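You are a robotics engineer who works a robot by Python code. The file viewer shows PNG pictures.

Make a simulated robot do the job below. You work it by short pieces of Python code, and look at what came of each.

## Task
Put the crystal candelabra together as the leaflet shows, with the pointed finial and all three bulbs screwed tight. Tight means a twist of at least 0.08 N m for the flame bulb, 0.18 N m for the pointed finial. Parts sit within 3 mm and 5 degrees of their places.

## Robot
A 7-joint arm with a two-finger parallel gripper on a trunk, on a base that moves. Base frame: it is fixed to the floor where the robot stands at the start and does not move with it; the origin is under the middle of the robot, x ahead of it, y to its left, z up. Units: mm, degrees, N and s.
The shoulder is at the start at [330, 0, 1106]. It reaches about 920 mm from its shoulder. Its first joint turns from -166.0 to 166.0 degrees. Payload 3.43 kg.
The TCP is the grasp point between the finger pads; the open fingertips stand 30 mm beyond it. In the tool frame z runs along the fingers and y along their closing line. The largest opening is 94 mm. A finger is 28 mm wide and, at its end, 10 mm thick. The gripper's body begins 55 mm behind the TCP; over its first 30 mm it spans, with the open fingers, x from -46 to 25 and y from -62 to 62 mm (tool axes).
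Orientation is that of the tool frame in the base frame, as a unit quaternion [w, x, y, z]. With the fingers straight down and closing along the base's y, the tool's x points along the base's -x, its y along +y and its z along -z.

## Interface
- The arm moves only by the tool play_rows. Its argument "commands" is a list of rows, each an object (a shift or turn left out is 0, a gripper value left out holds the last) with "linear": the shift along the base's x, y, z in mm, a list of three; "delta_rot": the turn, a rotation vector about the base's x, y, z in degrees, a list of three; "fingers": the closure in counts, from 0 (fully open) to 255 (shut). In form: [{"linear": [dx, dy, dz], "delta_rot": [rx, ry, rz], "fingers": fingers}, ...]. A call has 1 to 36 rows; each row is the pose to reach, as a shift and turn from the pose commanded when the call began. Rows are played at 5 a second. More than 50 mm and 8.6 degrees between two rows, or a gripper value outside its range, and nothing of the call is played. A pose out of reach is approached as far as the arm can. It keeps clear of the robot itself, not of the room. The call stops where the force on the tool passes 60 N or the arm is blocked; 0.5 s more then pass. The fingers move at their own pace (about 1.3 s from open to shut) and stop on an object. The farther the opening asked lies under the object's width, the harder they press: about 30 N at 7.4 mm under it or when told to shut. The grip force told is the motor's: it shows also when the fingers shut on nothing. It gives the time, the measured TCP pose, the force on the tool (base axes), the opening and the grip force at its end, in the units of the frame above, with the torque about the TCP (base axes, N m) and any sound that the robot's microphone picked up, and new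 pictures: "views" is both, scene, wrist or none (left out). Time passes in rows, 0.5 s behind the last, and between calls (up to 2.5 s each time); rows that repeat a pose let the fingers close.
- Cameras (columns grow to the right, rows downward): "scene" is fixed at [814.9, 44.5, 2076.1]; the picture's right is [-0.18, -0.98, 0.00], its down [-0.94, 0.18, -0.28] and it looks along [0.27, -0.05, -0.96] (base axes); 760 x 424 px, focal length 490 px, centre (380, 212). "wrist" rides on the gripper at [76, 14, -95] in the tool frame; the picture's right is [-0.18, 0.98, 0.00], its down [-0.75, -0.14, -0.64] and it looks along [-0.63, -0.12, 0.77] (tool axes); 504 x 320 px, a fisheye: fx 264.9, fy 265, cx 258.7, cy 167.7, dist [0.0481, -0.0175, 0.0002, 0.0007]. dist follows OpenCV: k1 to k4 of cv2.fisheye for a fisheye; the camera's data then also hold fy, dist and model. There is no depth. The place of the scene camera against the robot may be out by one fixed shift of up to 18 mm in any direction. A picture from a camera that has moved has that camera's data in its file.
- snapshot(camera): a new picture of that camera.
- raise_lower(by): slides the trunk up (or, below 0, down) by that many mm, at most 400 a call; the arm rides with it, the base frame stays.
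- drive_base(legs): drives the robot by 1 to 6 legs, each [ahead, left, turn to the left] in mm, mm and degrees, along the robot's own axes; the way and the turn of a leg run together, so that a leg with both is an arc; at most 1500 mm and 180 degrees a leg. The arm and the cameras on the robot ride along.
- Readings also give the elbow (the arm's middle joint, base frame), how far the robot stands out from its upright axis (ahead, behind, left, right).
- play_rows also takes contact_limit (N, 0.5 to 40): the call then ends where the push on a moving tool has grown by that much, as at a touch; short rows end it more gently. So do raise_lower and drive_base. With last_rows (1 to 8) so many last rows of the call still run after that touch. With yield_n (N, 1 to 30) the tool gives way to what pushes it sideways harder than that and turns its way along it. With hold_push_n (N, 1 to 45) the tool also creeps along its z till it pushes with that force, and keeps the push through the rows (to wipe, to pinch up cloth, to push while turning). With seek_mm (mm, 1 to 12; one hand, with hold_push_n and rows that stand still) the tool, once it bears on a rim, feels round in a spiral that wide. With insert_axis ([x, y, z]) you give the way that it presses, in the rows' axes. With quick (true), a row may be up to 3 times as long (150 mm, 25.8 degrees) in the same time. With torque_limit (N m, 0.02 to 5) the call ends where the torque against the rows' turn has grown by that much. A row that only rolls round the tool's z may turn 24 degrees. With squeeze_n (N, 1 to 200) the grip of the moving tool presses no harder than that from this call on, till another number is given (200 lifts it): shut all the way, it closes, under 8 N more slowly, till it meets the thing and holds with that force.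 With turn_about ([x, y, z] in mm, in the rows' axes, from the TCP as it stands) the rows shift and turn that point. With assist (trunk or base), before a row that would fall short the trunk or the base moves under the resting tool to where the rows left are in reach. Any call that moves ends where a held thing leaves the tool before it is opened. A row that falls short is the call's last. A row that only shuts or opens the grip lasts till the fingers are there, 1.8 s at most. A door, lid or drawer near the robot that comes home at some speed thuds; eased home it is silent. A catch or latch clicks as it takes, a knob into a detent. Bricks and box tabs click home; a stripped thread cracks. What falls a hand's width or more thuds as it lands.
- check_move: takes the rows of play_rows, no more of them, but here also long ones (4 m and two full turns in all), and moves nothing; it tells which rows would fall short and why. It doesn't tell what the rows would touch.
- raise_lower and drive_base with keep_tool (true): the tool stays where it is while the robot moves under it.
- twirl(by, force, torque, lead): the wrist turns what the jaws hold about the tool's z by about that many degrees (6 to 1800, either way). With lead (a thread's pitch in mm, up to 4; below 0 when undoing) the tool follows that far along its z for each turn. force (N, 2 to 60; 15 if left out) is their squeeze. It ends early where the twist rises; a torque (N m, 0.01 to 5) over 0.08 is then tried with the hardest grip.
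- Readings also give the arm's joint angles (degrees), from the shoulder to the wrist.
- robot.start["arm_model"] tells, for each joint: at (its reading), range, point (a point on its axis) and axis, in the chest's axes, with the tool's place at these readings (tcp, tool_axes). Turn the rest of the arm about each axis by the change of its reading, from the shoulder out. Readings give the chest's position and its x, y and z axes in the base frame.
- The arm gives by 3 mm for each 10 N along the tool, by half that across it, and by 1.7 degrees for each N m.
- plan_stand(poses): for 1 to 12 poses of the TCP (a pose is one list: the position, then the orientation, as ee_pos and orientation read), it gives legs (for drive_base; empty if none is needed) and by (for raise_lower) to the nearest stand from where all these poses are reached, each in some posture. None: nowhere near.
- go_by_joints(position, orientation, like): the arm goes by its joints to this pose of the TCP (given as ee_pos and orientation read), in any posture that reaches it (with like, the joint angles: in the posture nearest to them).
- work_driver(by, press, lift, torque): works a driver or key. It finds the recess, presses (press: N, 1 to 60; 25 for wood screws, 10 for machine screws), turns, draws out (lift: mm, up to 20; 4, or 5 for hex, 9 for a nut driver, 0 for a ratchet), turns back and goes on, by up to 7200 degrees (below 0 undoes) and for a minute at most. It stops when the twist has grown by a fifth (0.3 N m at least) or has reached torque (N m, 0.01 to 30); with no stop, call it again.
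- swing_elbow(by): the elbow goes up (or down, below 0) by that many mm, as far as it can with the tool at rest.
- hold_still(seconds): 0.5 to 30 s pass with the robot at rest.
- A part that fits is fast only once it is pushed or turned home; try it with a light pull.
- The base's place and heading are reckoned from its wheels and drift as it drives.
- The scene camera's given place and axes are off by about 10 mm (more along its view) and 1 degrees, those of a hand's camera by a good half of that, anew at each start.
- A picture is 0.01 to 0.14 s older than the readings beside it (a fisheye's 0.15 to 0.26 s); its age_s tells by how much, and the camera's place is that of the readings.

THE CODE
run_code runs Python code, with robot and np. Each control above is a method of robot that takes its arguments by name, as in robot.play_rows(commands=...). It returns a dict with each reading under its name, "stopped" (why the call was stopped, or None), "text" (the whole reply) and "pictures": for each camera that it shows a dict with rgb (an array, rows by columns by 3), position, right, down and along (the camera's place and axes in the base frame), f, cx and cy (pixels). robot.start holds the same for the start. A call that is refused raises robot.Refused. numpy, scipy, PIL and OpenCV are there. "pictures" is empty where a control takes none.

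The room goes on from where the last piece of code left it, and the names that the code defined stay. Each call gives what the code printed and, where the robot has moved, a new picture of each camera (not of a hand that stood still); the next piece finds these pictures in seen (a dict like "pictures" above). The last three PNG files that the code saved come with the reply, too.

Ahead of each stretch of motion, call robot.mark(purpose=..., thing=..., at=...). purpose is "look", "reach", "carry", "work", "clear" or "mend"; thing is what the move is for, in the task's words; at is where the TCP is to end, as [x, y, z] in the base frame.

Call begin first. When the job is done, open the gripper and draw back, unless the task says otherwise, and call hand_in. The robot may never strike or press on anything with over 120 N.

Request:
begin()

```text
The code runs in /workdir/runs/start0.
t: 0.0
ee_pos: [632.4, -169.6, 1248.5]
orientation: [0.0, 0.0, 1.0, 0.0]
force: [0.5, -0.4, 0.1]
torque: [0.03, -0.01, -0.02]
gripper_width: 94.1
finger_force: 0.0
joint angles: [-27.8, 117.5, 58.4, 94.7, -123.4, -115.2, -82.5]
elbow: [626.3, 120.7, 1296.0]
trunk travel left (down, up): [-301.0, 309.0]
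robot x, y, heading: [-0.7, 1.7, -0.3]
stands out: [741.0, 450.0, 290.0, 290.0]
chest position: [331.2, 0.3, 1105.7]
chest axes: [[1.0, 0.0, -0.0002], [0.0, 1.0, 0.0], [0.0002, 0.0, 1.0]]
at 0 s; pictures: scene, wrist
```

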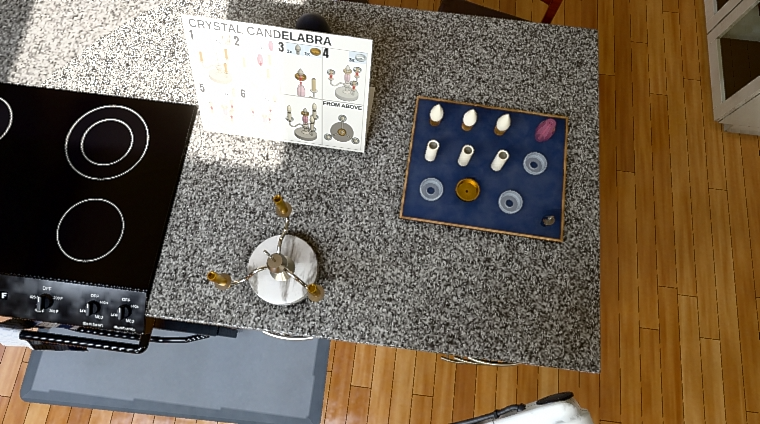

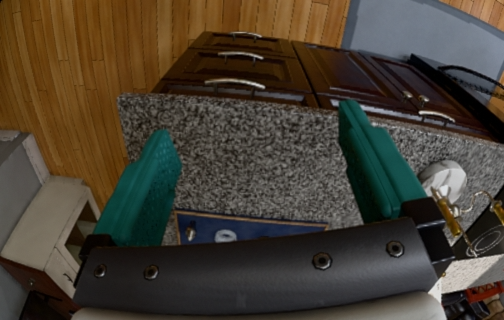

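```python
from PIL import Image
import cv2, json
s=robot.start
for k,v in s.items():
    if k not in('pictures',): print(k, v)
for c,p in s['pictures'].items():
    print(c,{k:v for k,v in p.items() if k!='rgb'})
sc=s['pictures']['scene']['rgb']
def crop(img,x0,y0,x1,y1,z,name,gamma=None):
    a=np.asarray(img)[y0:y1,x0:x1]
    if gamma: a=(255*(a/255.)**gamma).astype(np.uint8)
    a=cv2.resize(a,None,fx=z,fy=z,interpolation=cv2.INTER_CUBIC)
    Image.fromarray(a).save(name)
crop(sc,175,5,385,160,6,'a.png',gamma=2.5)
crop(sc,390,85,580,250,6,'b.png')
crop(sc,190,180,350,320,7,'c.png')
```

```text
stopped None
text t: 0.0
ee_pos: [632.4, -169.6, 1248.5]
orientation: [0.0, 0.0, 1.0, 0.0]
force: [0.5, -0.4, 0.1]
torque: [0.03, -0.01, -0.02]
gripper_width: 94.1
finger_force: 0.0
joint angles: [-27.8, 117.5, 58.4, 94.7, -123.4, -115.2, -82.5]
elbow: [626.3, 120.7, 1296.0]
trunk travel left (down, up): [-301.0, 309.0]
robot x, y, heading: [-0.7, 1.7, -0.3]
stands out: [741.0, 450.0, 290.0, 290.0]
chest position: [331.2, 0.3, 1105.7]
chest axes: [[1.0, 0.0, -0.0002], [0.0, 1.0, 0.0], [0.0002, 0.0, 1.0]]
t 0.0
ee_pos [632.4, -169.6, 1248.5]
orientation [0.0, 0.0, 1.0, 0.0]
force [0.5, -0.4, 0.1]
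torque [0.03, -0.01, -0.02]
gripper_width 94.1
finger_force 0.0
joint angles [-27.8, 117.5, 58.4, 94.7, -123.4, -115.2, -82.5]
elbow [626.3, 120.7, 1296.0]
trunk travel left (down, up) [-301.0, 309.0]
robot x, y, heading [-0.7, 1.7, -0.3]
stands out [741.0, 450.0, 290.0, 290.0]
chest position [331.2, 0.3, 1105.7]
chest axes [[1.0, 0.0, -0.0002], [0.0, 1.0, 0.0], [0.0002, 0.0, 1.0]]
arm_model {'at': [-27.77, 117.48, 58.41, 94.71, -123.39, -115.17, -82.51], 'range': [[-164.0, 164.0], [-66.0, 124.0], [-147.0, 147.0], [2.0, 147.0], [-164.0, 164.0], [-115.0, 115.0], [-172.0, 172.0]], 'point': [[-0.2, 0.0, 100.3], [-0.2, 0.0, 0.3], [87.1, 46.0, 51.7], [297.8, 120.8, 189.0], [340.2, 39.1, 252.4], [302.4, -170.0, 347.6], [302.5, -170.0, 277.6]], 'axis': [[0.0002, 0.0, -1.0], [0.466, -0.8848, 0.0001], [0.7849, 0.4134, 0.4616], [0.592, -0.2803, -0.7556], [0.1178, -0.8974, 0.4253], [-0.9915, -0.1303, -0.0002], [0.0002, 0.0, -1.0]], 'slides': [False, False, False, False, False, False, False], 'tcp': [302.5, -170.0, 142.6], 'tool_axes': [[-1.0, 0.0001, -0.0002], [0.0001, 1.0, 0.0], [0.0002, 0.0, -1.0]]}
scene {'position': array([ 814.9,   44.5, 2076.1]), 'right': array([-0.1837, -0.983 ,  0.    ]), 'down': array([-0.9448,  0.1766, -0.276 ]), 'along': array([ 0.2713, -0.0507, -0.9612]), 'f': 489.8, 'cx': 380.0, 'cy': 212.0, 'age_s': 0.032}
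wrist {'position': array([ 556.1, -154.2, 1343.3]), 'right': array([1.854e-01, 9.827e-01, 4.000e-04]), 'down': array([ 0.7532, -0.1423,  0.6422]), 'along': array([ 0.6311, -0.1187, -0.7666]), 'f': 264.9, 'cx': 258.7, 'cy': 167.7, 'fy': 265.0, 'dist': array([ 0.0481, -0.0175,  0.0002,  0.0007]), 'model': 'fisheye', 'age_s': 0.176}
at 0 s; pictures: a.png, b.png, c.png
```

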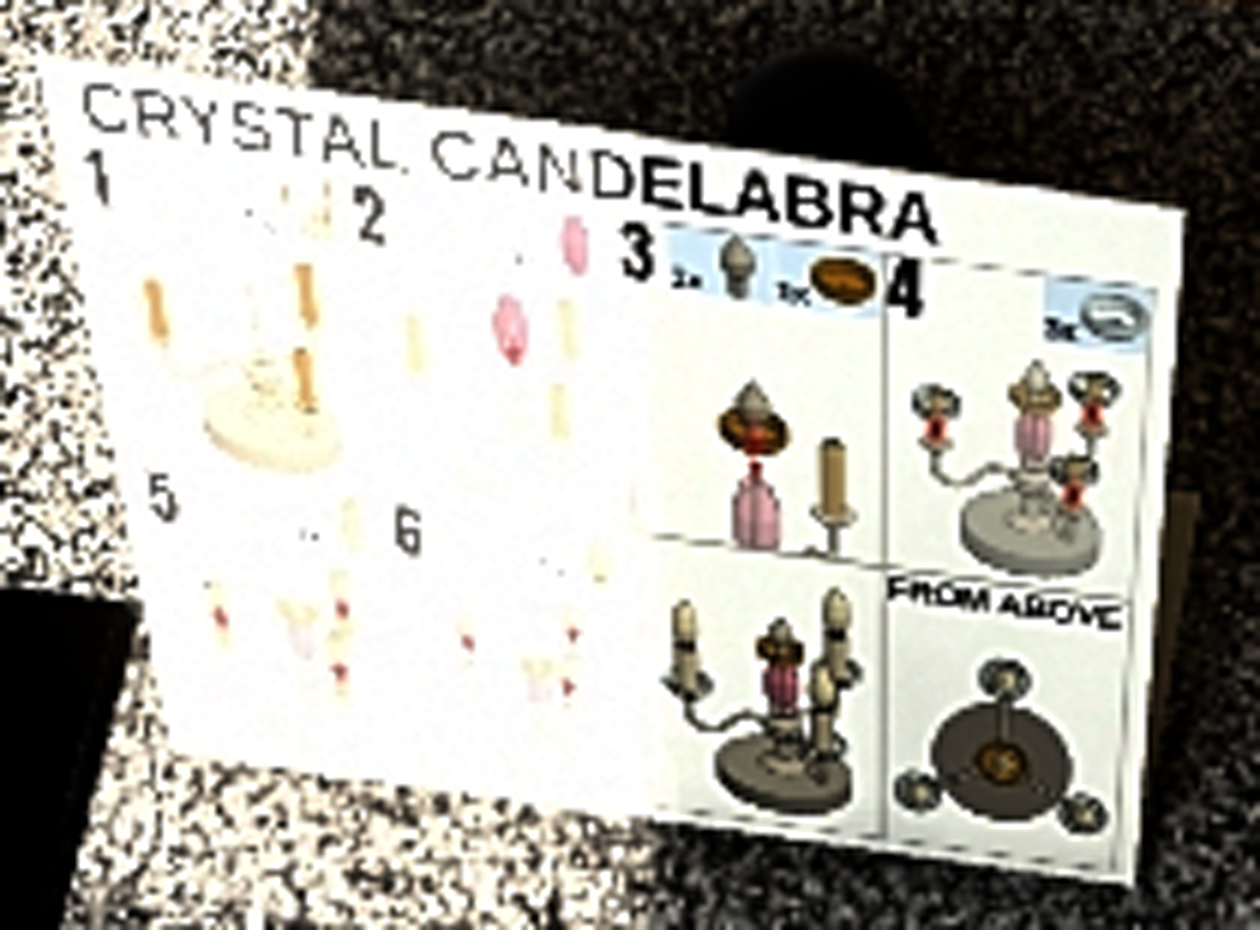

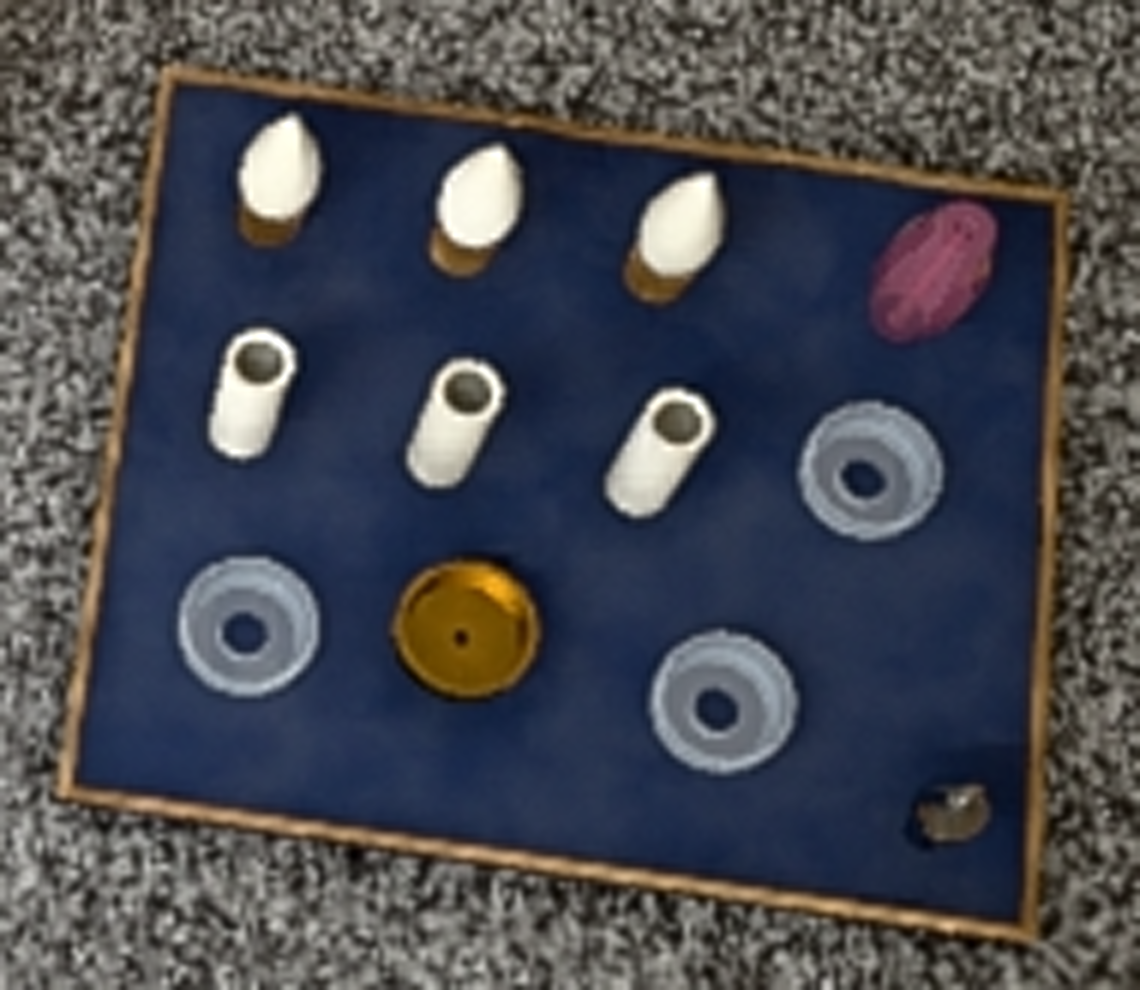

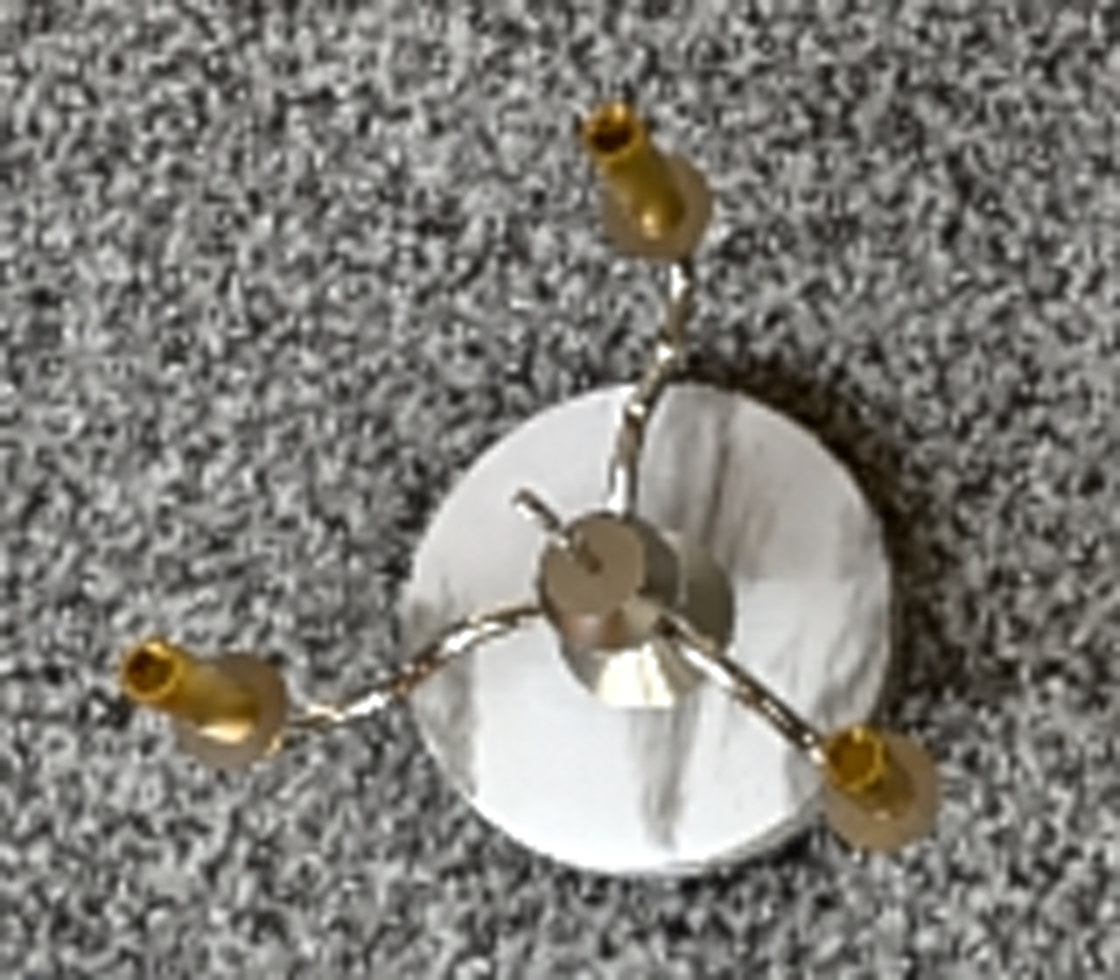

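```python
from scipy.spatial.transform import Rotation as Rot
def avg(cam,n=8):
    ps=[robot.snapshot(camera=cam)['pictures'][cam] for i in range(n)]
    p=dict(ps[-1]); p['rgb']=np.mean([q['rgb'].astype(float) for q in ps],0).round().astype(np.uint8)
    return p
S0=avg('scene',10); W0=avg('wrist',6)
def ray(p,u,v):
    if p.get('model')=='fisheye':
        K=np.array([[p['f'],0,p['cx']],[0,p['fy'],p['cy']],[0,0,1.]])
        xd=(u-p['cx'])/p['f']; yd=(v-p['cy'])/p['fy']; rd=np.hypot(xd,yd); th=rd; k=p['dist']
        for i in range(30):
            th=rd/(1+k[0]*th**2+k[1]*th**4+k[2]*th**6+k[3]*th**8)
        d=np.array([np.sin(th)*xd/max(rd,1e-9),np.sin(th)*yd/max(rd,1e-9),np.cos(th)])
    else:
        d=np.array([(u-p['cx'])/p['f'],(v-p['cy'])/p['f'],1.])
    w=d[0]*np.array(p['right'])+d[1]*np.array(p['down'])+d[2]*np.array(p['along'])
    return np.array(p['position'],float), w/np.linalg.norm(w)
def proj(p,X):
    X=np.atleast_2d(np.array(X,float))-np.array(p['position'])
    x=X@np.array(p['right']);y=X@np.array(p['down']);z=X@np.array(p['along'])
    if p.get('model')=='fisheye':
        r=np.hypot(x,y); th=np.arctan2(r,z);k=p['dist']
        td=th*(1+k[0]*th**2+k[1]*th**4+k[2]*th**6+k[3]*th**8)
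        return np.stack([p['cx']+p['f']*td*x/np.maximum(r,1e-9),p['cy']+p['fy']*td*y/np.maximum(r,1e-9)],1)
    return np.stack([p['cx']+p['f']*x/z,p['cy']+p['f']*y/z],1)
def onz(p,u,v,z):
    o,d=ray(p,u,v); return o+d*(z-o[2])/d[2]
def tri(obs):
    A=np.zeros((3,3));b=np.zeros(3);rs=[]
    for p,u,v in obs:
        o,d=ray(p,u,v);M=np.eye(3)-np.outer(d,d);A+=M;b+=M@o;rs.append((o,M))
    X=np.linalg.solve(A,b)
    return X,[round(float(np.linalg.norm(M@(X-o))),2) for o,M in rs]
def cropg(img,x0,y0,x1,y1,z,name,gamma=None,step=10,pts=None,polys=None):
    a=np.asarray(img)[y0:y1,x0:x1]
    if gamma: a=(255*(a/255.)**gamma).astype(np.uint8)
    a=cv2.resize(a,None,fx=z,fy=z,interpolation=cv2.INTER_CUBIC).copy()
    if step:
        for x in range((x0//step+1)*step,x1,step):
            X=int((x-x0+.5)*z); cv2.line(a,(X,0),(X,8),(255,0,0),1); cv2.putText(a,str(x),(X-12,20),0,0.38,(255,255,0),1)
        for y in range((y0//step+1)*step,y1,step):
            Y=int((y-y0+.5)*z); cv2.line(a,(0,Y),(8,Y),(255,0,0),1); cv2.putText(a,str(y),(10,Y+4),0,0.38,(255,255,0),1)
    if pts is not None:
        for u,v in pts:
            cv2.drawMarker(a,(int((u-x0+.5)*z),int((v-y0+.5)*z)),(0,255,0),cv2.MARKER_CROSS,8,1)
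    if polys is not None:
        for P in polys:
            Q=((np.array(P)-[x0,y0]+.5)*z).round().astype(np.int32)
            cv2.polylines(a,[Q],False,(0,255,0),1)
    Image.fromarray(a).save(name)
cropg(S0['rgb'],270,35,380,155,9,'a.png',gamma=1.5)
cropg(S0['rgb'],178,20,285,145,9,'b.png',gamma=8)
cropg(W0['rgb'],0,0,504,320,3,'c.png',step=20,gamma=0.7)
```

```text
at 0 s; pictures: a.png, b.png, c.png
```

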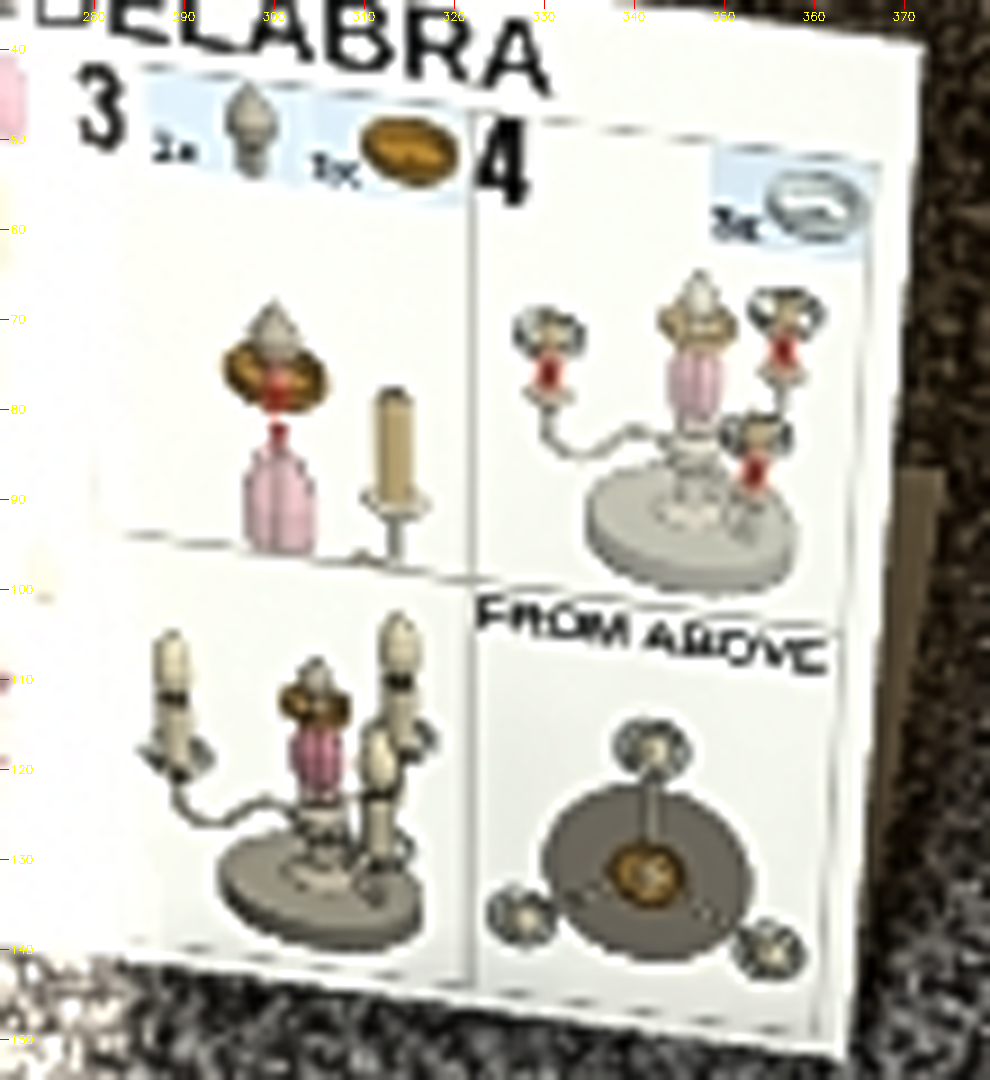

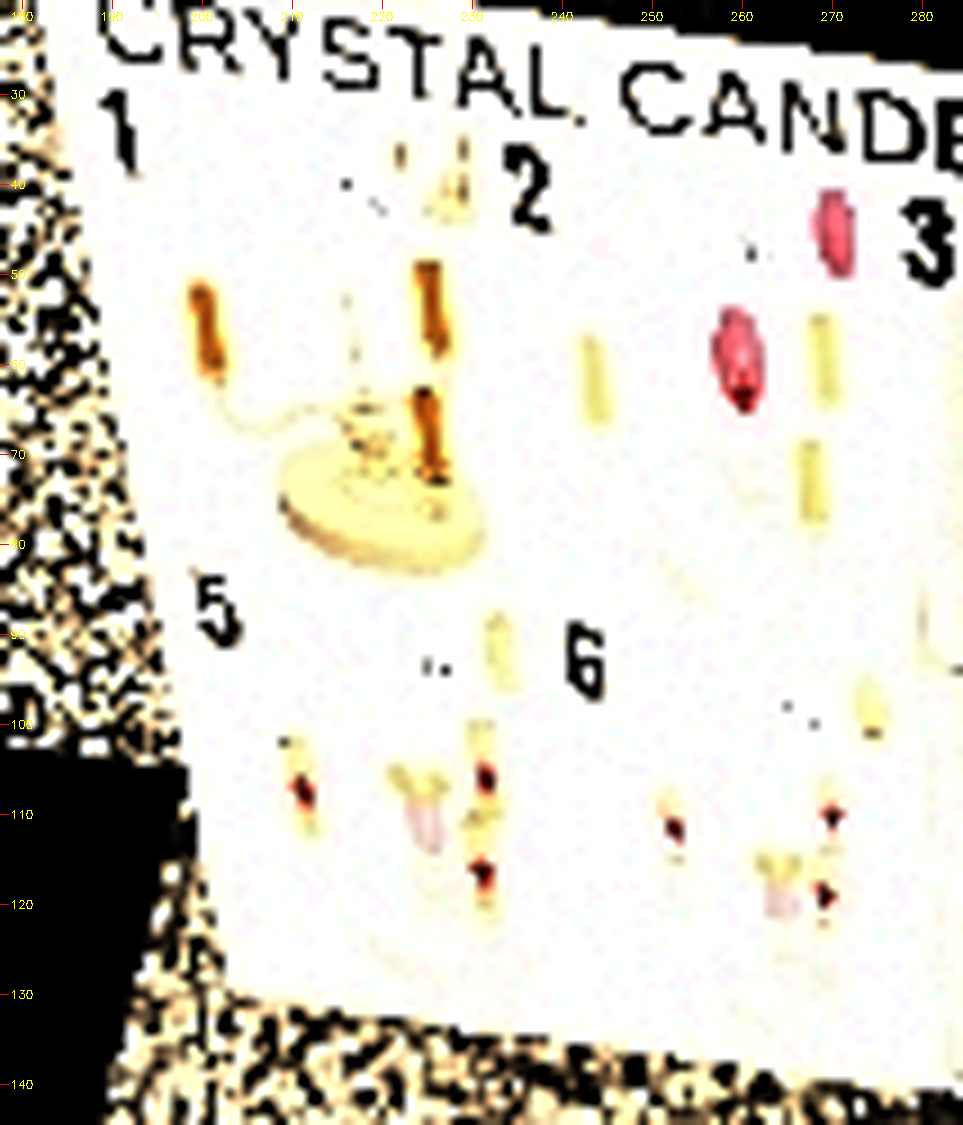

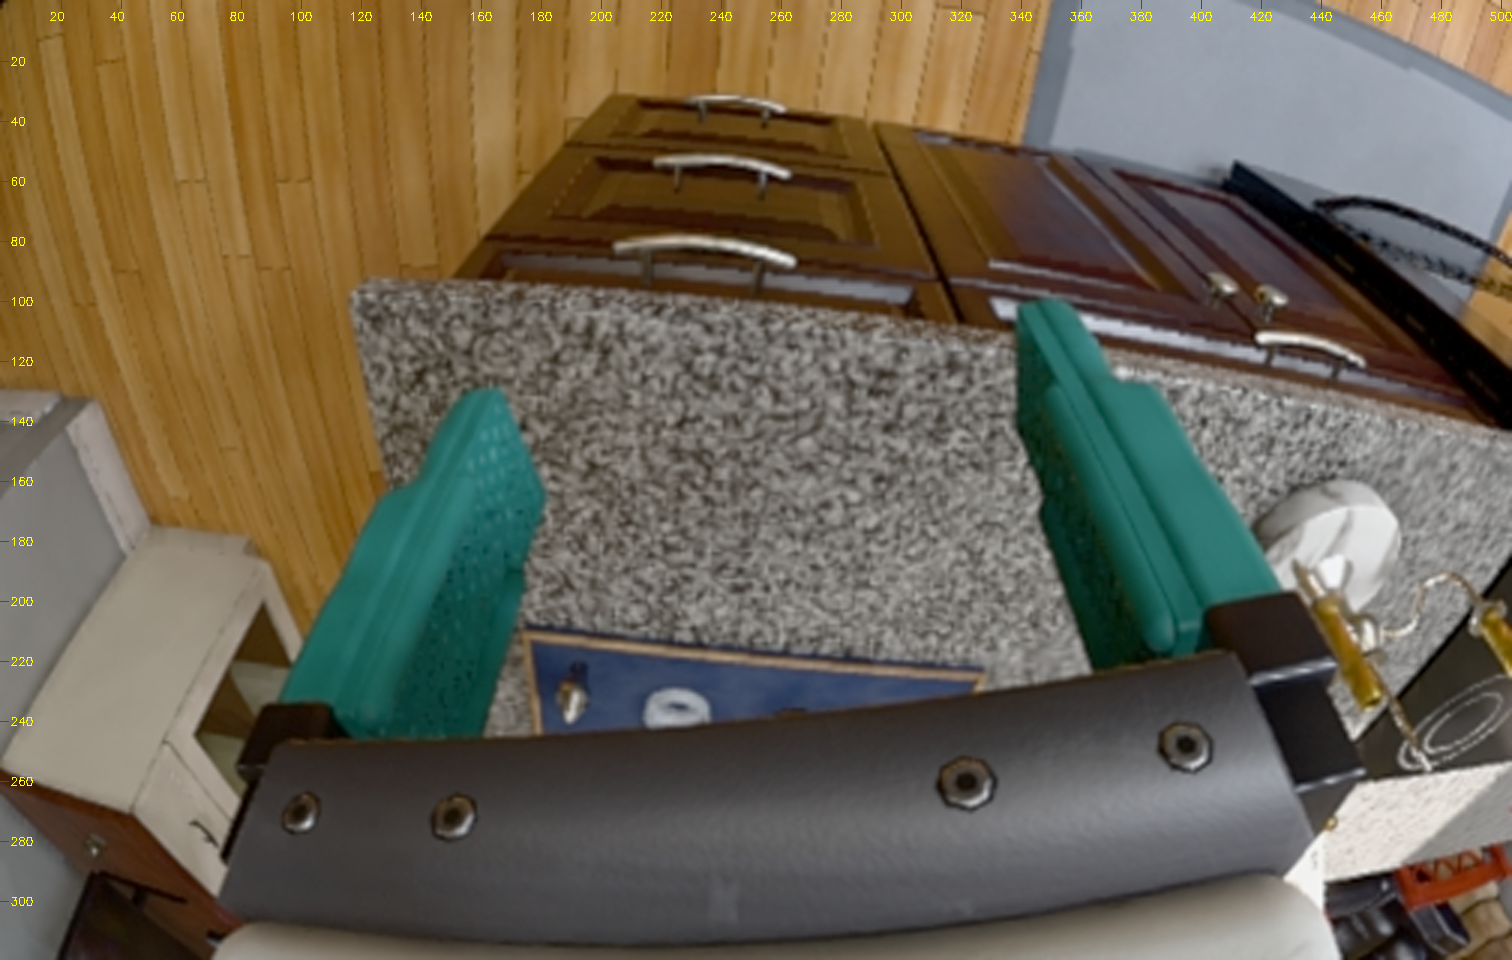

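```python
np.set_printoptions(precision=1,suppress=True)
print('counter corner',tri([(S0,598.5,372.5),(W0,117,99)]))
print('tray FR',tri([(S0,562.3,241),(W0,175,210.5)]))
print('tray FL',tri([(S0,399.5,217.5),(W0,327,225)]))
print('finial tip',tri([(S0,551.5,216.5),(W0,190,240)]))
print('post near top',tri([(S0,311.8,288),(W0,456,231.5)]))
print('rod top',tri([(S0,264.3,250.5),(W0,475,255)]))
for z in (900,920):
  for n,(u,v) in dict(base=(282,269.5),pink=(541,136),gold=(467,190),fin=(546,222),b1=(434,121),leafb=(364,152),leafl=(202,130)).items():
    print(z,n,onz(S0,u,v,z))
cropg(W0['rgb'],410,150,504,270,8,'c.png',step=10,gamma=0.8)
cropg(W0['rgb'],165,200,335,260,8,'b.png',step=10,gamma=0.8)
```

```text
counter corner (array([ 683. , -422.5,  950.3]), [5.63, 5.63])
tray FR (array([ 984.8, -434.3,  937.3]), [5.49, 5.49])
tray FL (array([1119.8,  -70.1,  926.4]), [10.16, 10.16])
finial tip (array([1037.5, -405.3,  989. ]), [5.89, 5.89])
post near top (array([ 963.3,  148. , 1111.8]), [6.9, 6.9])
rod top (array([1049.3,  226.7, 1133.5]), [6.42, 6.42])
900 base [1048.2  241.8  900. ]
900 pink [1272.7 -469.3  900. ]
900 gold [1163.4 -244.6  900. ]
900 fin [1045.7 -418.   900. ]
900 b1 [1366.3 -203.5  900. ]
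900 leafb [1313.3   -6.5  900. ]
900 leafl [1452.7  400.5  900. ]
920 base [1044.3  238.5  920. ]
920 pink [1265.  -460.6  920. ]
920 gold [1157.4 -239.7  920. ]
920 fin [1041.8 -410.2  920. ]
920 b1 [1356.9 -199.3  920. ]
920 leafb [1304.9   -5.6  920. ]
920 leafl [1441.9  394.5  920. ]
at 0 s; pictures: c.png, b.png
```

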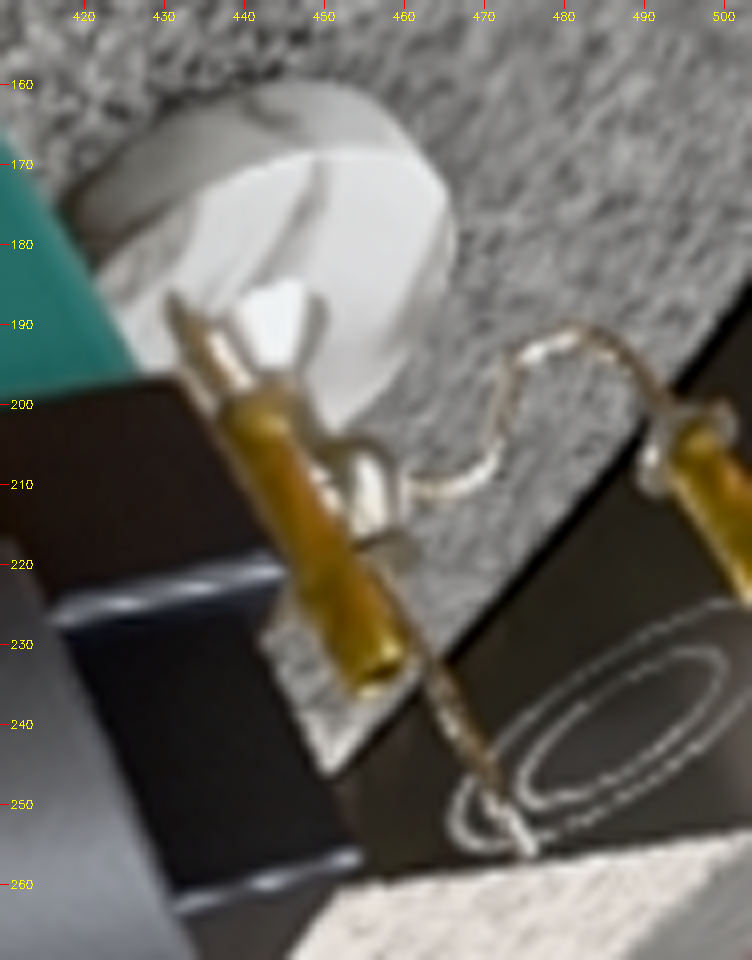

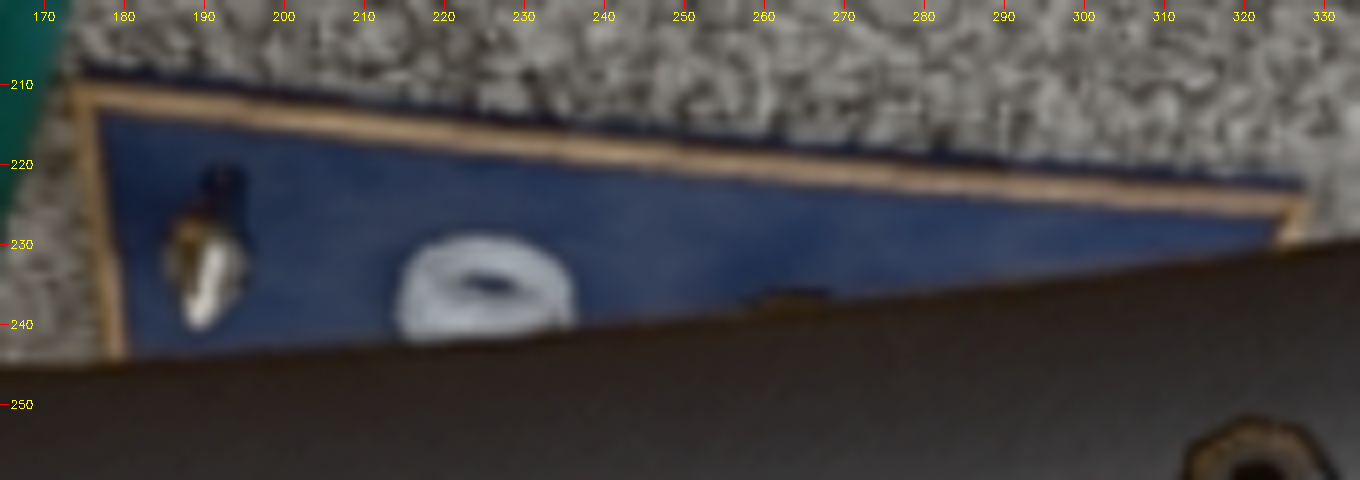

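```python
Z=925
e1=onz(S0,598.5,372.5,Z); e2=onz(S0,150,317,Z); print(e1,e2)
ev=(e2-e1)[:2]; ev/=np.linalg.norm(ev); nv=np.array([ev[1],-ev[0]]); print(ev,nv,np.degrees(np.arctan2(nv[1],nv[0])))
P0={}
for n,(u,v,z) in dict(rod=(264.3,250.5,1133),pN=(311.8,288,1112),pL=(211.3,275.5,1112),pF=(277,198,1112),pink=(541,136,935),gold=(466.5,191,935),fin=(546,222,935),b1=(434,121,935),b2=(466,126,935),b3=(499,130,935),s1=(430,156,935),s2=(463,161,935),s3=(496,165,935),g1=(430.5,190.5,935),g2=(509,203,935),g3=(533,164.5,935)).items():
    X=onz(S0,u,v,z); P0[n]=X; print(n,X,'in',round((X-e1)[:2]@nv),'along',round((X-e1)[:2]@ev))
print('shoulder', (np.array([330,0])-e1[:2])@nv,(np.array([330,0])-e1[:2])@ev)
print('base', (np.array([0,0])-e1[:2])@nv,(np.array([0,0])-e1[:2])@ev)
q=[0,0,1,0]
def pose(X,z): return [float(X[0]),float(X[1]),z]+q
for names in (['pink'],['b1'],['pink','b1'],['pink','rod'],['pink','b1','b3','rod','pL','pF','pN','fin']):
    ps=[pose(P0[n],1000 if P0[n][2]<1000 else 1230) for n in names]
    try: print(names,robot.plan_stand(poses=ps)['text'])
    except Exception as e: print(e)
```

```text
[ 683.3 -427.6  925. ] [989.8 550.8 925. ]
[0.3 1. ] [ 1.  -0.3] -17.39421082683598
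rod [1045.6  232.  1133. ] in 149 along 738
pN [ 959.2  153.6 1112. ] in 90 along 637
pL [1020.  345. 1112.] in 90 along 838
pF [1155.6  197.2 1112. ] in 264 along 737
pink [1259.1 -454.   935. ] in 557 along 147
gold [1150.7 -234.2  935. ] in 388 along 324
fin [1038.9 -404.3  935. ] in 332 along 129
b1 [1349.9 -196.1  935. ] in 567 along 420
b2 [1321.1 -273.4  935. ] in 563 along 338
b3 [1294.8 -353.4  935. ] in 561 along 254
s1 [1257.5 -165.7  935. ] in 470 along 422
s2 [1229.2 -243.9  935. ] in 466 along 339
s3 [1203.7 -322.3  935. ] in 465 along 256
g1 [1168.2 -147.6  935. ] in 379 along 412
g2 [1101.7 -328.9  935. ] in 370 along 219
g3 [1188.  -413.3  935. ] in 477 along 165
shoulder -464.9684272084685 302.4746416834101
base -779.87770500144 203.82299821048508
['pink'] legs: [[450.0, -150.0, 0.0]]
by: 0.0
['b1'] legs: [[450.0, -150.0, 0.0]]
by: 100.0
['pink', 'b1'] legs: [[450.0, -150.0, 0.0]]
by: 0.0
['pink', 'rod'] legs: [[450.0, -150.0, 0.0]]
by: 0.0
['pink', 'b1', 'b3', 'rod', 'pL', 'pF', 'pN', 'fin'] legs: [[450.0, -150.0, 0.0]]
by: 100.0
at 0 s; pictures: scene, wrist
```

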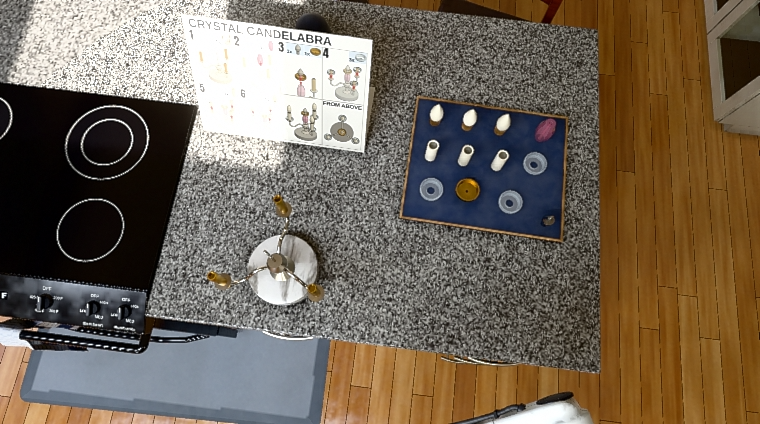

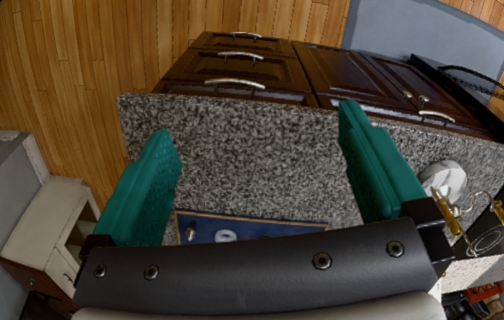

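```python
AM=robot.start['arm_model']
Q0=np.array(AM['at']); PT=np.array(AM['point']); AX=np.array(AM['axis']); AX/=np.linalg.norm(AX,axis=1)[:,None]; RG=np.array(AM['range'])
def fk(q,allp=False):
    R=np.eye(3);t=np.zeros(3);pts=[]
    for i in range(7):
        pts.append(R@PT[i]+t)
        Ri=Rot.from_rotvec(AX[i]*np.radians(q[i]-Q0[i])).as_matrix()
        t=t+R@(PT[i]-Ri@PT[i]); R=R@Ri
    p=R@np.array(AM['tcp'])+t; Rt=R@np.array(AM['tool_axes']).T
    return (p,Rt,np.array(pts)) if allp else (p,Rt)
print(fk(np.zeros(7),True))
for q4 in (2,10,20,30,40,50,60,90,120,147):
    q=np.zeros(7);q[3]=q4
    pts=fk(q,True)[2]; print(q4,np.linalg.norm(pts[5]-pts[1]))
def CW(i,a,z=0): return np.r_[e1[:2]+nv*i+ev*a,z]
for i in (400,500,600,700,800):
    X=CW(i,450); print(i,robot.plan_stand(poses=[pose(X,1000)])['text'].replace('\n',' '))
for z in (800,850):
    X=onz(S0,480,365,z); print('handle',(X-e1)[:2]@nv,(X-e1)[:2]@ev)
    X=onz(S0,290,339,z); print('handle',(X-e1)[:2]@nv,(X-e1)[:2]@ev)
    X=onz(S0,145,352,z); print('oven',(X-e1)[:2]@nv,(X-e1)[:2]@ev)
for u in (200,400,600):
  for z in (0,300):
    X=onz(S0,u,424,z); print('view bottom',z,(X-e1)[:2]@nv,(X-e1)[:2]@ev)
```

```text
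(array([   0.2,  -64.7, -904.6]), array([[-1.,  0.,  0.],
       [ 0.,  1.,  0.],
       [-0.,  0., -1.]]), array([[  -0.2,    0. ,  100.3],
       [  -0.2,    0. ,    0.3],
       [  -0.1,    0. , -111. ],
       [  37.5,   -0. , -370.6],
       [  -0. ,   -0.1, -475.9],
       [   0.1,  -64.8, -699.6],
       [   0.2,  -64.7, -769.6]]))
2 704.0774160705993
10 706.7478365434239
20 705.3015877150858
30 698.5520790086736
40 686.5525760649267
50 669.3979645959274
60 647.2243511942748
90 552.5588709218026
120 421.51392664322697
147 281.25248508762434
Traceback (most recent call last):
  File "code5", line 18, in <module>
    X=CW(i,450); print(i,robot.plan_stand(poses=[pose(X,1000)])['text'].replace('\n',' '))
                                                 ~~~~^^^^^^^^
  File "code4", line 11, in pose
    def pose(X,z): return [float(X[0]),float(X[1]),z]+q
                          ~~~~~~~~~~~~~~~~~~~~~~~~~~~^~
ValueError: operands could not be broadcast together with shapes (3,) (7,)
at 0 s; pictures: none, as the robot has not moved
```

```python
def pose(X,z): return [float(X[0]),float(X[1]),float(z),0,0,1,0]
for i in (400,500,600,700,800):
    X=CW(i,450); print(i,robot.plan_stand(poses=[pose(X,1000)])['text'].replace('\n',' '))
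for z in (800,850):
    X=onz(S0,480,365,z); print('handle',(X-e1)[:2]@nv,(X-e1)[:2]@ev)
    X=onz(S0,290,339,z); print('handle',(X-e1)[:2]@nv,(X-e1)[:2]@ev)
    X=onz(S0,145,352,z); print('oven',(X-e1)[:2]@nv,(X-e1)[:2]@ev)
for u in (200,400,600):
  for z in (0,300):
    X=onz(S0,u,424,z); print('view bottom',z,(X-e1)[:2]@nv,(X-e1)[:2]@ev)
```

```text
400 legs: [[300.0, -75.0, 0.0]] by: 0.0
500 legs: [[450.0, 0.0, 0.0]] by: 0.0
600 legs: [[525.0, 0.0, 0.0]] by: 0.0
700 legs: [[525.0, 0.0, 0.0]] by: 100.0
800 legs: [[900.0, -825.0, 0.0], [0.0, 0.0, 30.0]] by: 100.0
handle -15.385012079776322 239.41907123317787
handle -9.612919699675633 719.2774449398793
oven -83.79721789726342 1074.61127426788
handle -15.391306865879102 249.23329960304358
handle -9.845375930026577 710.289918991639
oven -81.1229936873044 1051.7011000425452
view bottom 0 -366.3630524548987 1159.0805283204631
view bottom 300 -315.6693404693188 1062.3824809289736
view bottom 0 -273.3554326922143 380.1414081796834
view bottom 300 -236.10148079950335 396.00139558528156
view bottom 0 -180.34781292952985 -398.7977119610964
view bottom 300 -156.533621129688 -270.3796897584105
at 0 s; pictures: scene, wrist
```

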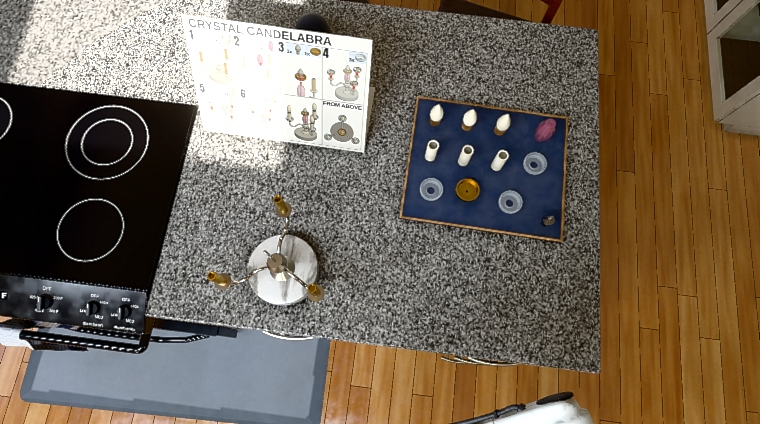

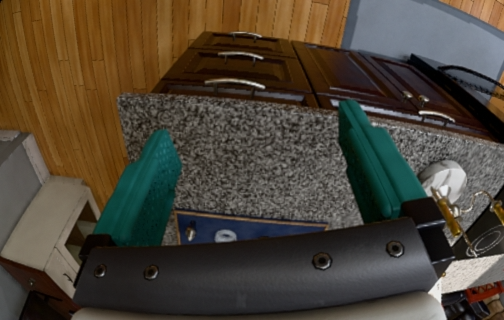

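```python
robot.mark(purpose='reach',thing='pink crystal',at=[1082,-320,1248])
r=robot.raise_lower(by=270,keep_tool=True); print(r['text'])
r=robot.drive_base(legs=[[450,-150,0]]); print(r['text'])
```

```text
t: 4.4
ee_pos: [633.8, -171.2, 1247.4]
orientation: [0.0, 0.0, 1.0, 0.0]
force: [0.4, -0.6, -0.2]
torque: [0.02, 0.06, 0.0]
gripper_width: 94.1
finger_force: 0.1
joint angles: [-30.7, 95.5, 80.4, 120.7, -99.7, -95.4, -91.0]
elbow: [668.2, 156.3, 1413.7]
trunk travel left (down, up): [-571.0, 39.0]
robot x, y, heading: [-0.7, 1.7, -0.3]
stands out: [761.0, 450.0, 290.0, 290.0]
chest position: [329.6, 1.6, 1374.4]
chest axes: [[1.0, 0.0, -0.0003], [0.0, 1.0, 0.0], [0.0003, 0.0, 1.0]]
t: 8.9
ee_pos: [1079.0, -328.9, 1246.6]
orientation: [0.0, 0.009, 1.0, 0.0]
force: [-0.9, 0.3, 0.1]
torque: [-0.03, 0.02, 0.02]
gripper_width: 94.1
finger_force: 0.1
joint angles: [-30.7, 95.6, 80.2, 120.7, -99.8, -95.5, -90.9]
elbow: [1116.9, -7.5, 1417.0]
trunk travel left (down, up): [-568.0, 42.0]
robot x, y, heading: [450.9, -150.0, -0.8]
stands out: [760.0, 450.0, 313.0, 317.0]
chest position: [779.4, -153.5, 1373.8]
chest axes: [[0.9998, -0.0184, 0.0], [0.0184, 0.9998, 0.0], [0.0, 0.0, 1.0]]
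at 9 s; pictures: scene, wrist
```

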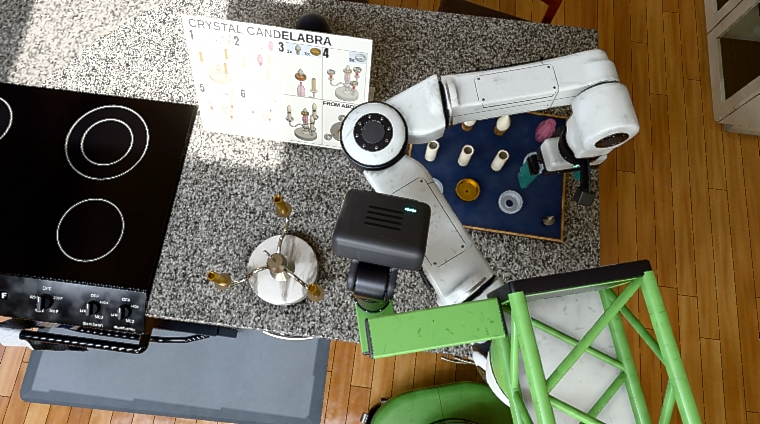

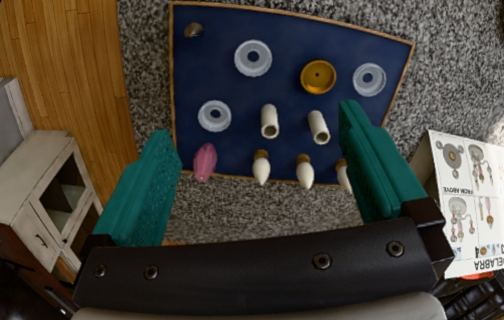

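```python
import pickle
def q2R(q): return Rot.from_quat([q[1],q[2],q[3],q[0]]).as_matrix()
V={}
def view(name,n=5,scene=False):
    rs=[robot.snapshot(camera='wrist') for i in range(n)]
    p=dict(rs[-1]['pictures']['wrist']); p['rgb']=np.mean([x['pictures']['wrist']['rgb'].astype(float) for x in rs],0).round().astype(np.uint8)
    p['rd']={k:v for k,v in last.items() if k!='pictures'}
    V[name]=p
    Image.fromarray(p['rgb']).save('raw_%s.bmp'%name)
    return p
last=r
x=robot.snapshot(camera='wrist'); print(x.keys(), x['text']); print({k:(v.tolist() if hasattr(v,'tolist') else v) for k,v in x['pictures']['wrist'].items() if k!='rgb'})
p=view('v1')
S1=avg('scene',6)
cropg(p['rgb'],160,0,300,195,6,'a.png')
cropg(p['rgb'],280,20,420,200,6,'b.png')
crop(np.rot90(p['rgb'][120:285,415:504],2),0,0,89,165,7,'c.png',gamma=1.5)
```

```text
dict_keys(['stopped', 'text', 'taken', 'pictures']) taken
{'position': [1002.4, -313.3, 1343.3], 'right': [0.2019, 0.9794, -0.0], 'down': [0.7514, -0.1549, 0.6415], 'along': [0.6282, -0.1296, -0.7672], 'f': 264.9, 'cx': 258.7, 'cy': 167.7, 'fy': 265.0, 'dist': [0.0481, -0.0175, 0.0002, 0.0007], 'model': 'fisheye', 'age_s': 0.174}
at 9 s; pictures: a.png, b.png, c.png
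```

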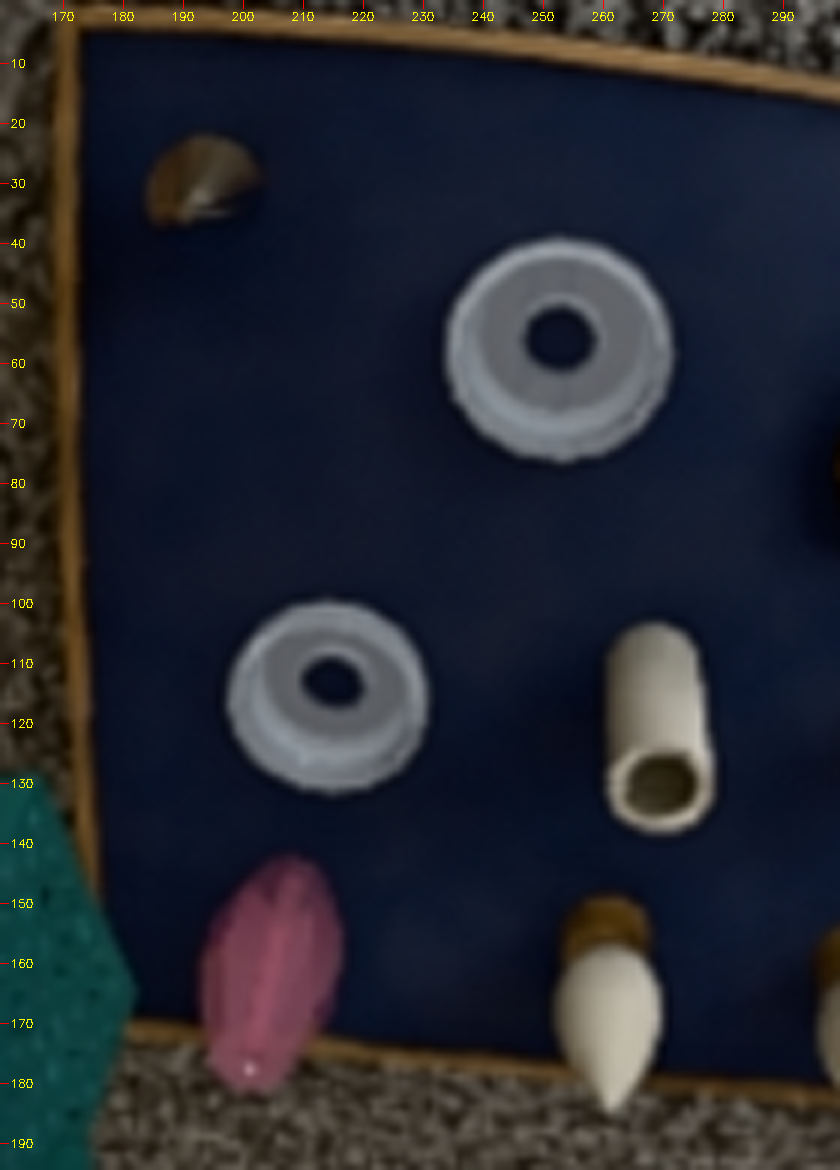

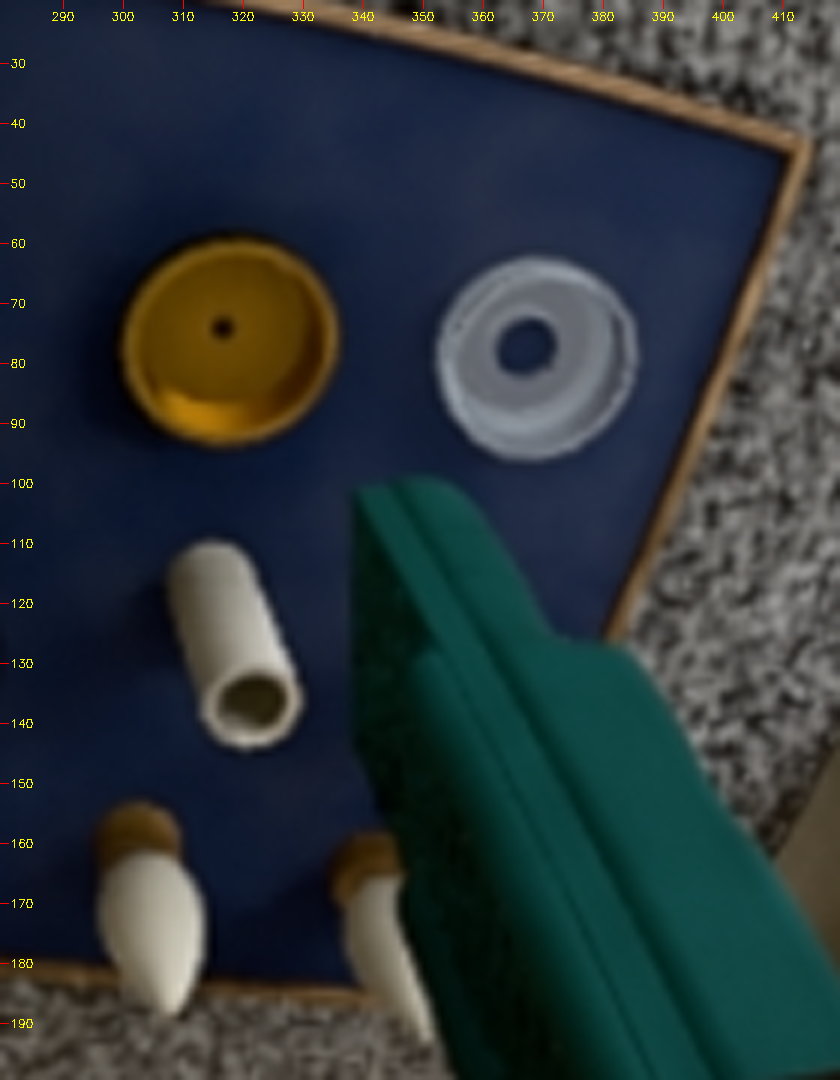

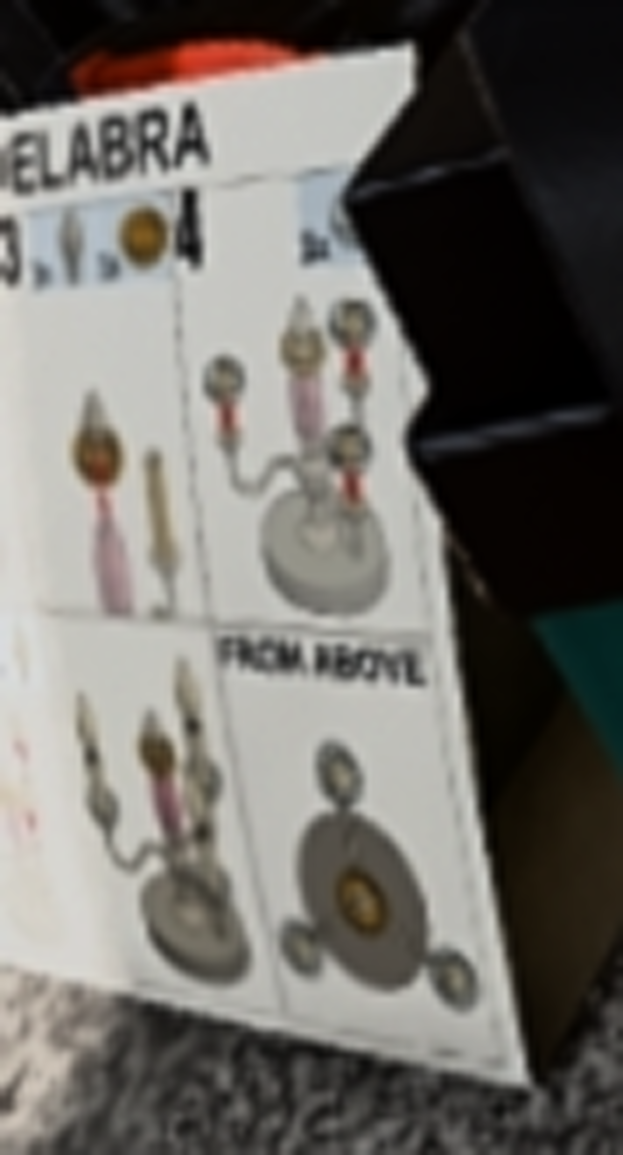

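```python
v1=V['v1']
print('g2 hole',tri([(S0,509,202.7),(v1,253,56)]))
print('g3 hole',tri([(S0,533,164.5),(v1,215,113)]))
print('gold hole',tri([(S0,466.5,190.8),(v1,316.7,74)]))
print('s3 top',tri([(S0,502.5,155),(v1,269.7,130.3)]))
print('b3 tip',tri([(S0,507.8,113.3),(v1,261.5,184.5)]))
print('pink top',tri([(S0,550.5,123),(v1,201,177)]))
print('pink bot',tri([(S0,540,137),(v1,208.5,147)]))
# gripper mask in wrist image (static part)
GM=np.zeros((320,504),np.uint8)
cv2.fillPoly(GM,[np.array([(60,320),(72,250),(84,228),(250,230),(400,192),(436,190),(462,260),(450,320)])],1)
def wmask(p):
    a=p['rgb'].astype(int)
    g=((a[...,1]-a[...,0])>12)&((a[...,1]-a[...,0])>0.3*a[...,1])&(a[...,1]>=a[...,2]-6)
    m=cv2.dilate(cv2.morphologyEx(g.astype(np.uint8),cv2.MORPH_OPEN,np.ones((2,2),np.uint8)),np.ones((7,7),np.uint8))|GM
    return 1-m
def ortho(p,z,x0,x1,y0,y1,res,mask=None):
    xs=np.arange(x0,x1,res);ys=np.arange(y0,y1,res)
    X,Y=np.meshgrid(xs,ys); Pw=np.stack([X.ravel(),Y.ravel(),np.full(X.size,z)],1)
    uv=proj(p,Pw).astype(np.float32); mu=uv[:,0].reshape(X.shape); mv=uv[:,1].reshape(X.shape)
    im=cv2.remap(p['rgb'],mu,mv,cv2.INTER_CUBIC)
    m=cv2.remap((mask if mask is not None else np.ones(p['rgb'].shape[:2])).astype(np.uint8),mu,mv,cv2.INTER_NEAREST)
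    return im,m
a,ma=ortho(S0,925,850,1550,-600,300,1.5); b,mb=ortho(v1,925,850,1550,-600,300,1.5,wmask(v1)); c,mc=ortho(W0,925,850,1550,-600,300,1.5,wmask(W0))
Image.fromarray(np.hstack([a,b*mb[...,None],c*mc[...,None]])).save('a.png')
```

```text
g2 hole (array([1124. , -349.4,  876.6]), [6.66, 6.66])
g3 hole (array([1198.5, -427.1,  922.6]), [9.69, 9.69])
gold hole (array([1168.2, -244.6,  902.1]), [7.17, 7.17])
s3 top (array([1216.4, -335.4,  983.4]), [8.93, 8.93])
b3 tip (array([1304.7, -365.2, 1013.2]), [7.47, 7.47])
pink top (array([1246. , -446.3, 1043. ]), [8.01, 8.01])
pink bot (array([1254.5, -452.8,  948.6]), [7.47, 7.47])
at 9 s; pictures: a.png
```

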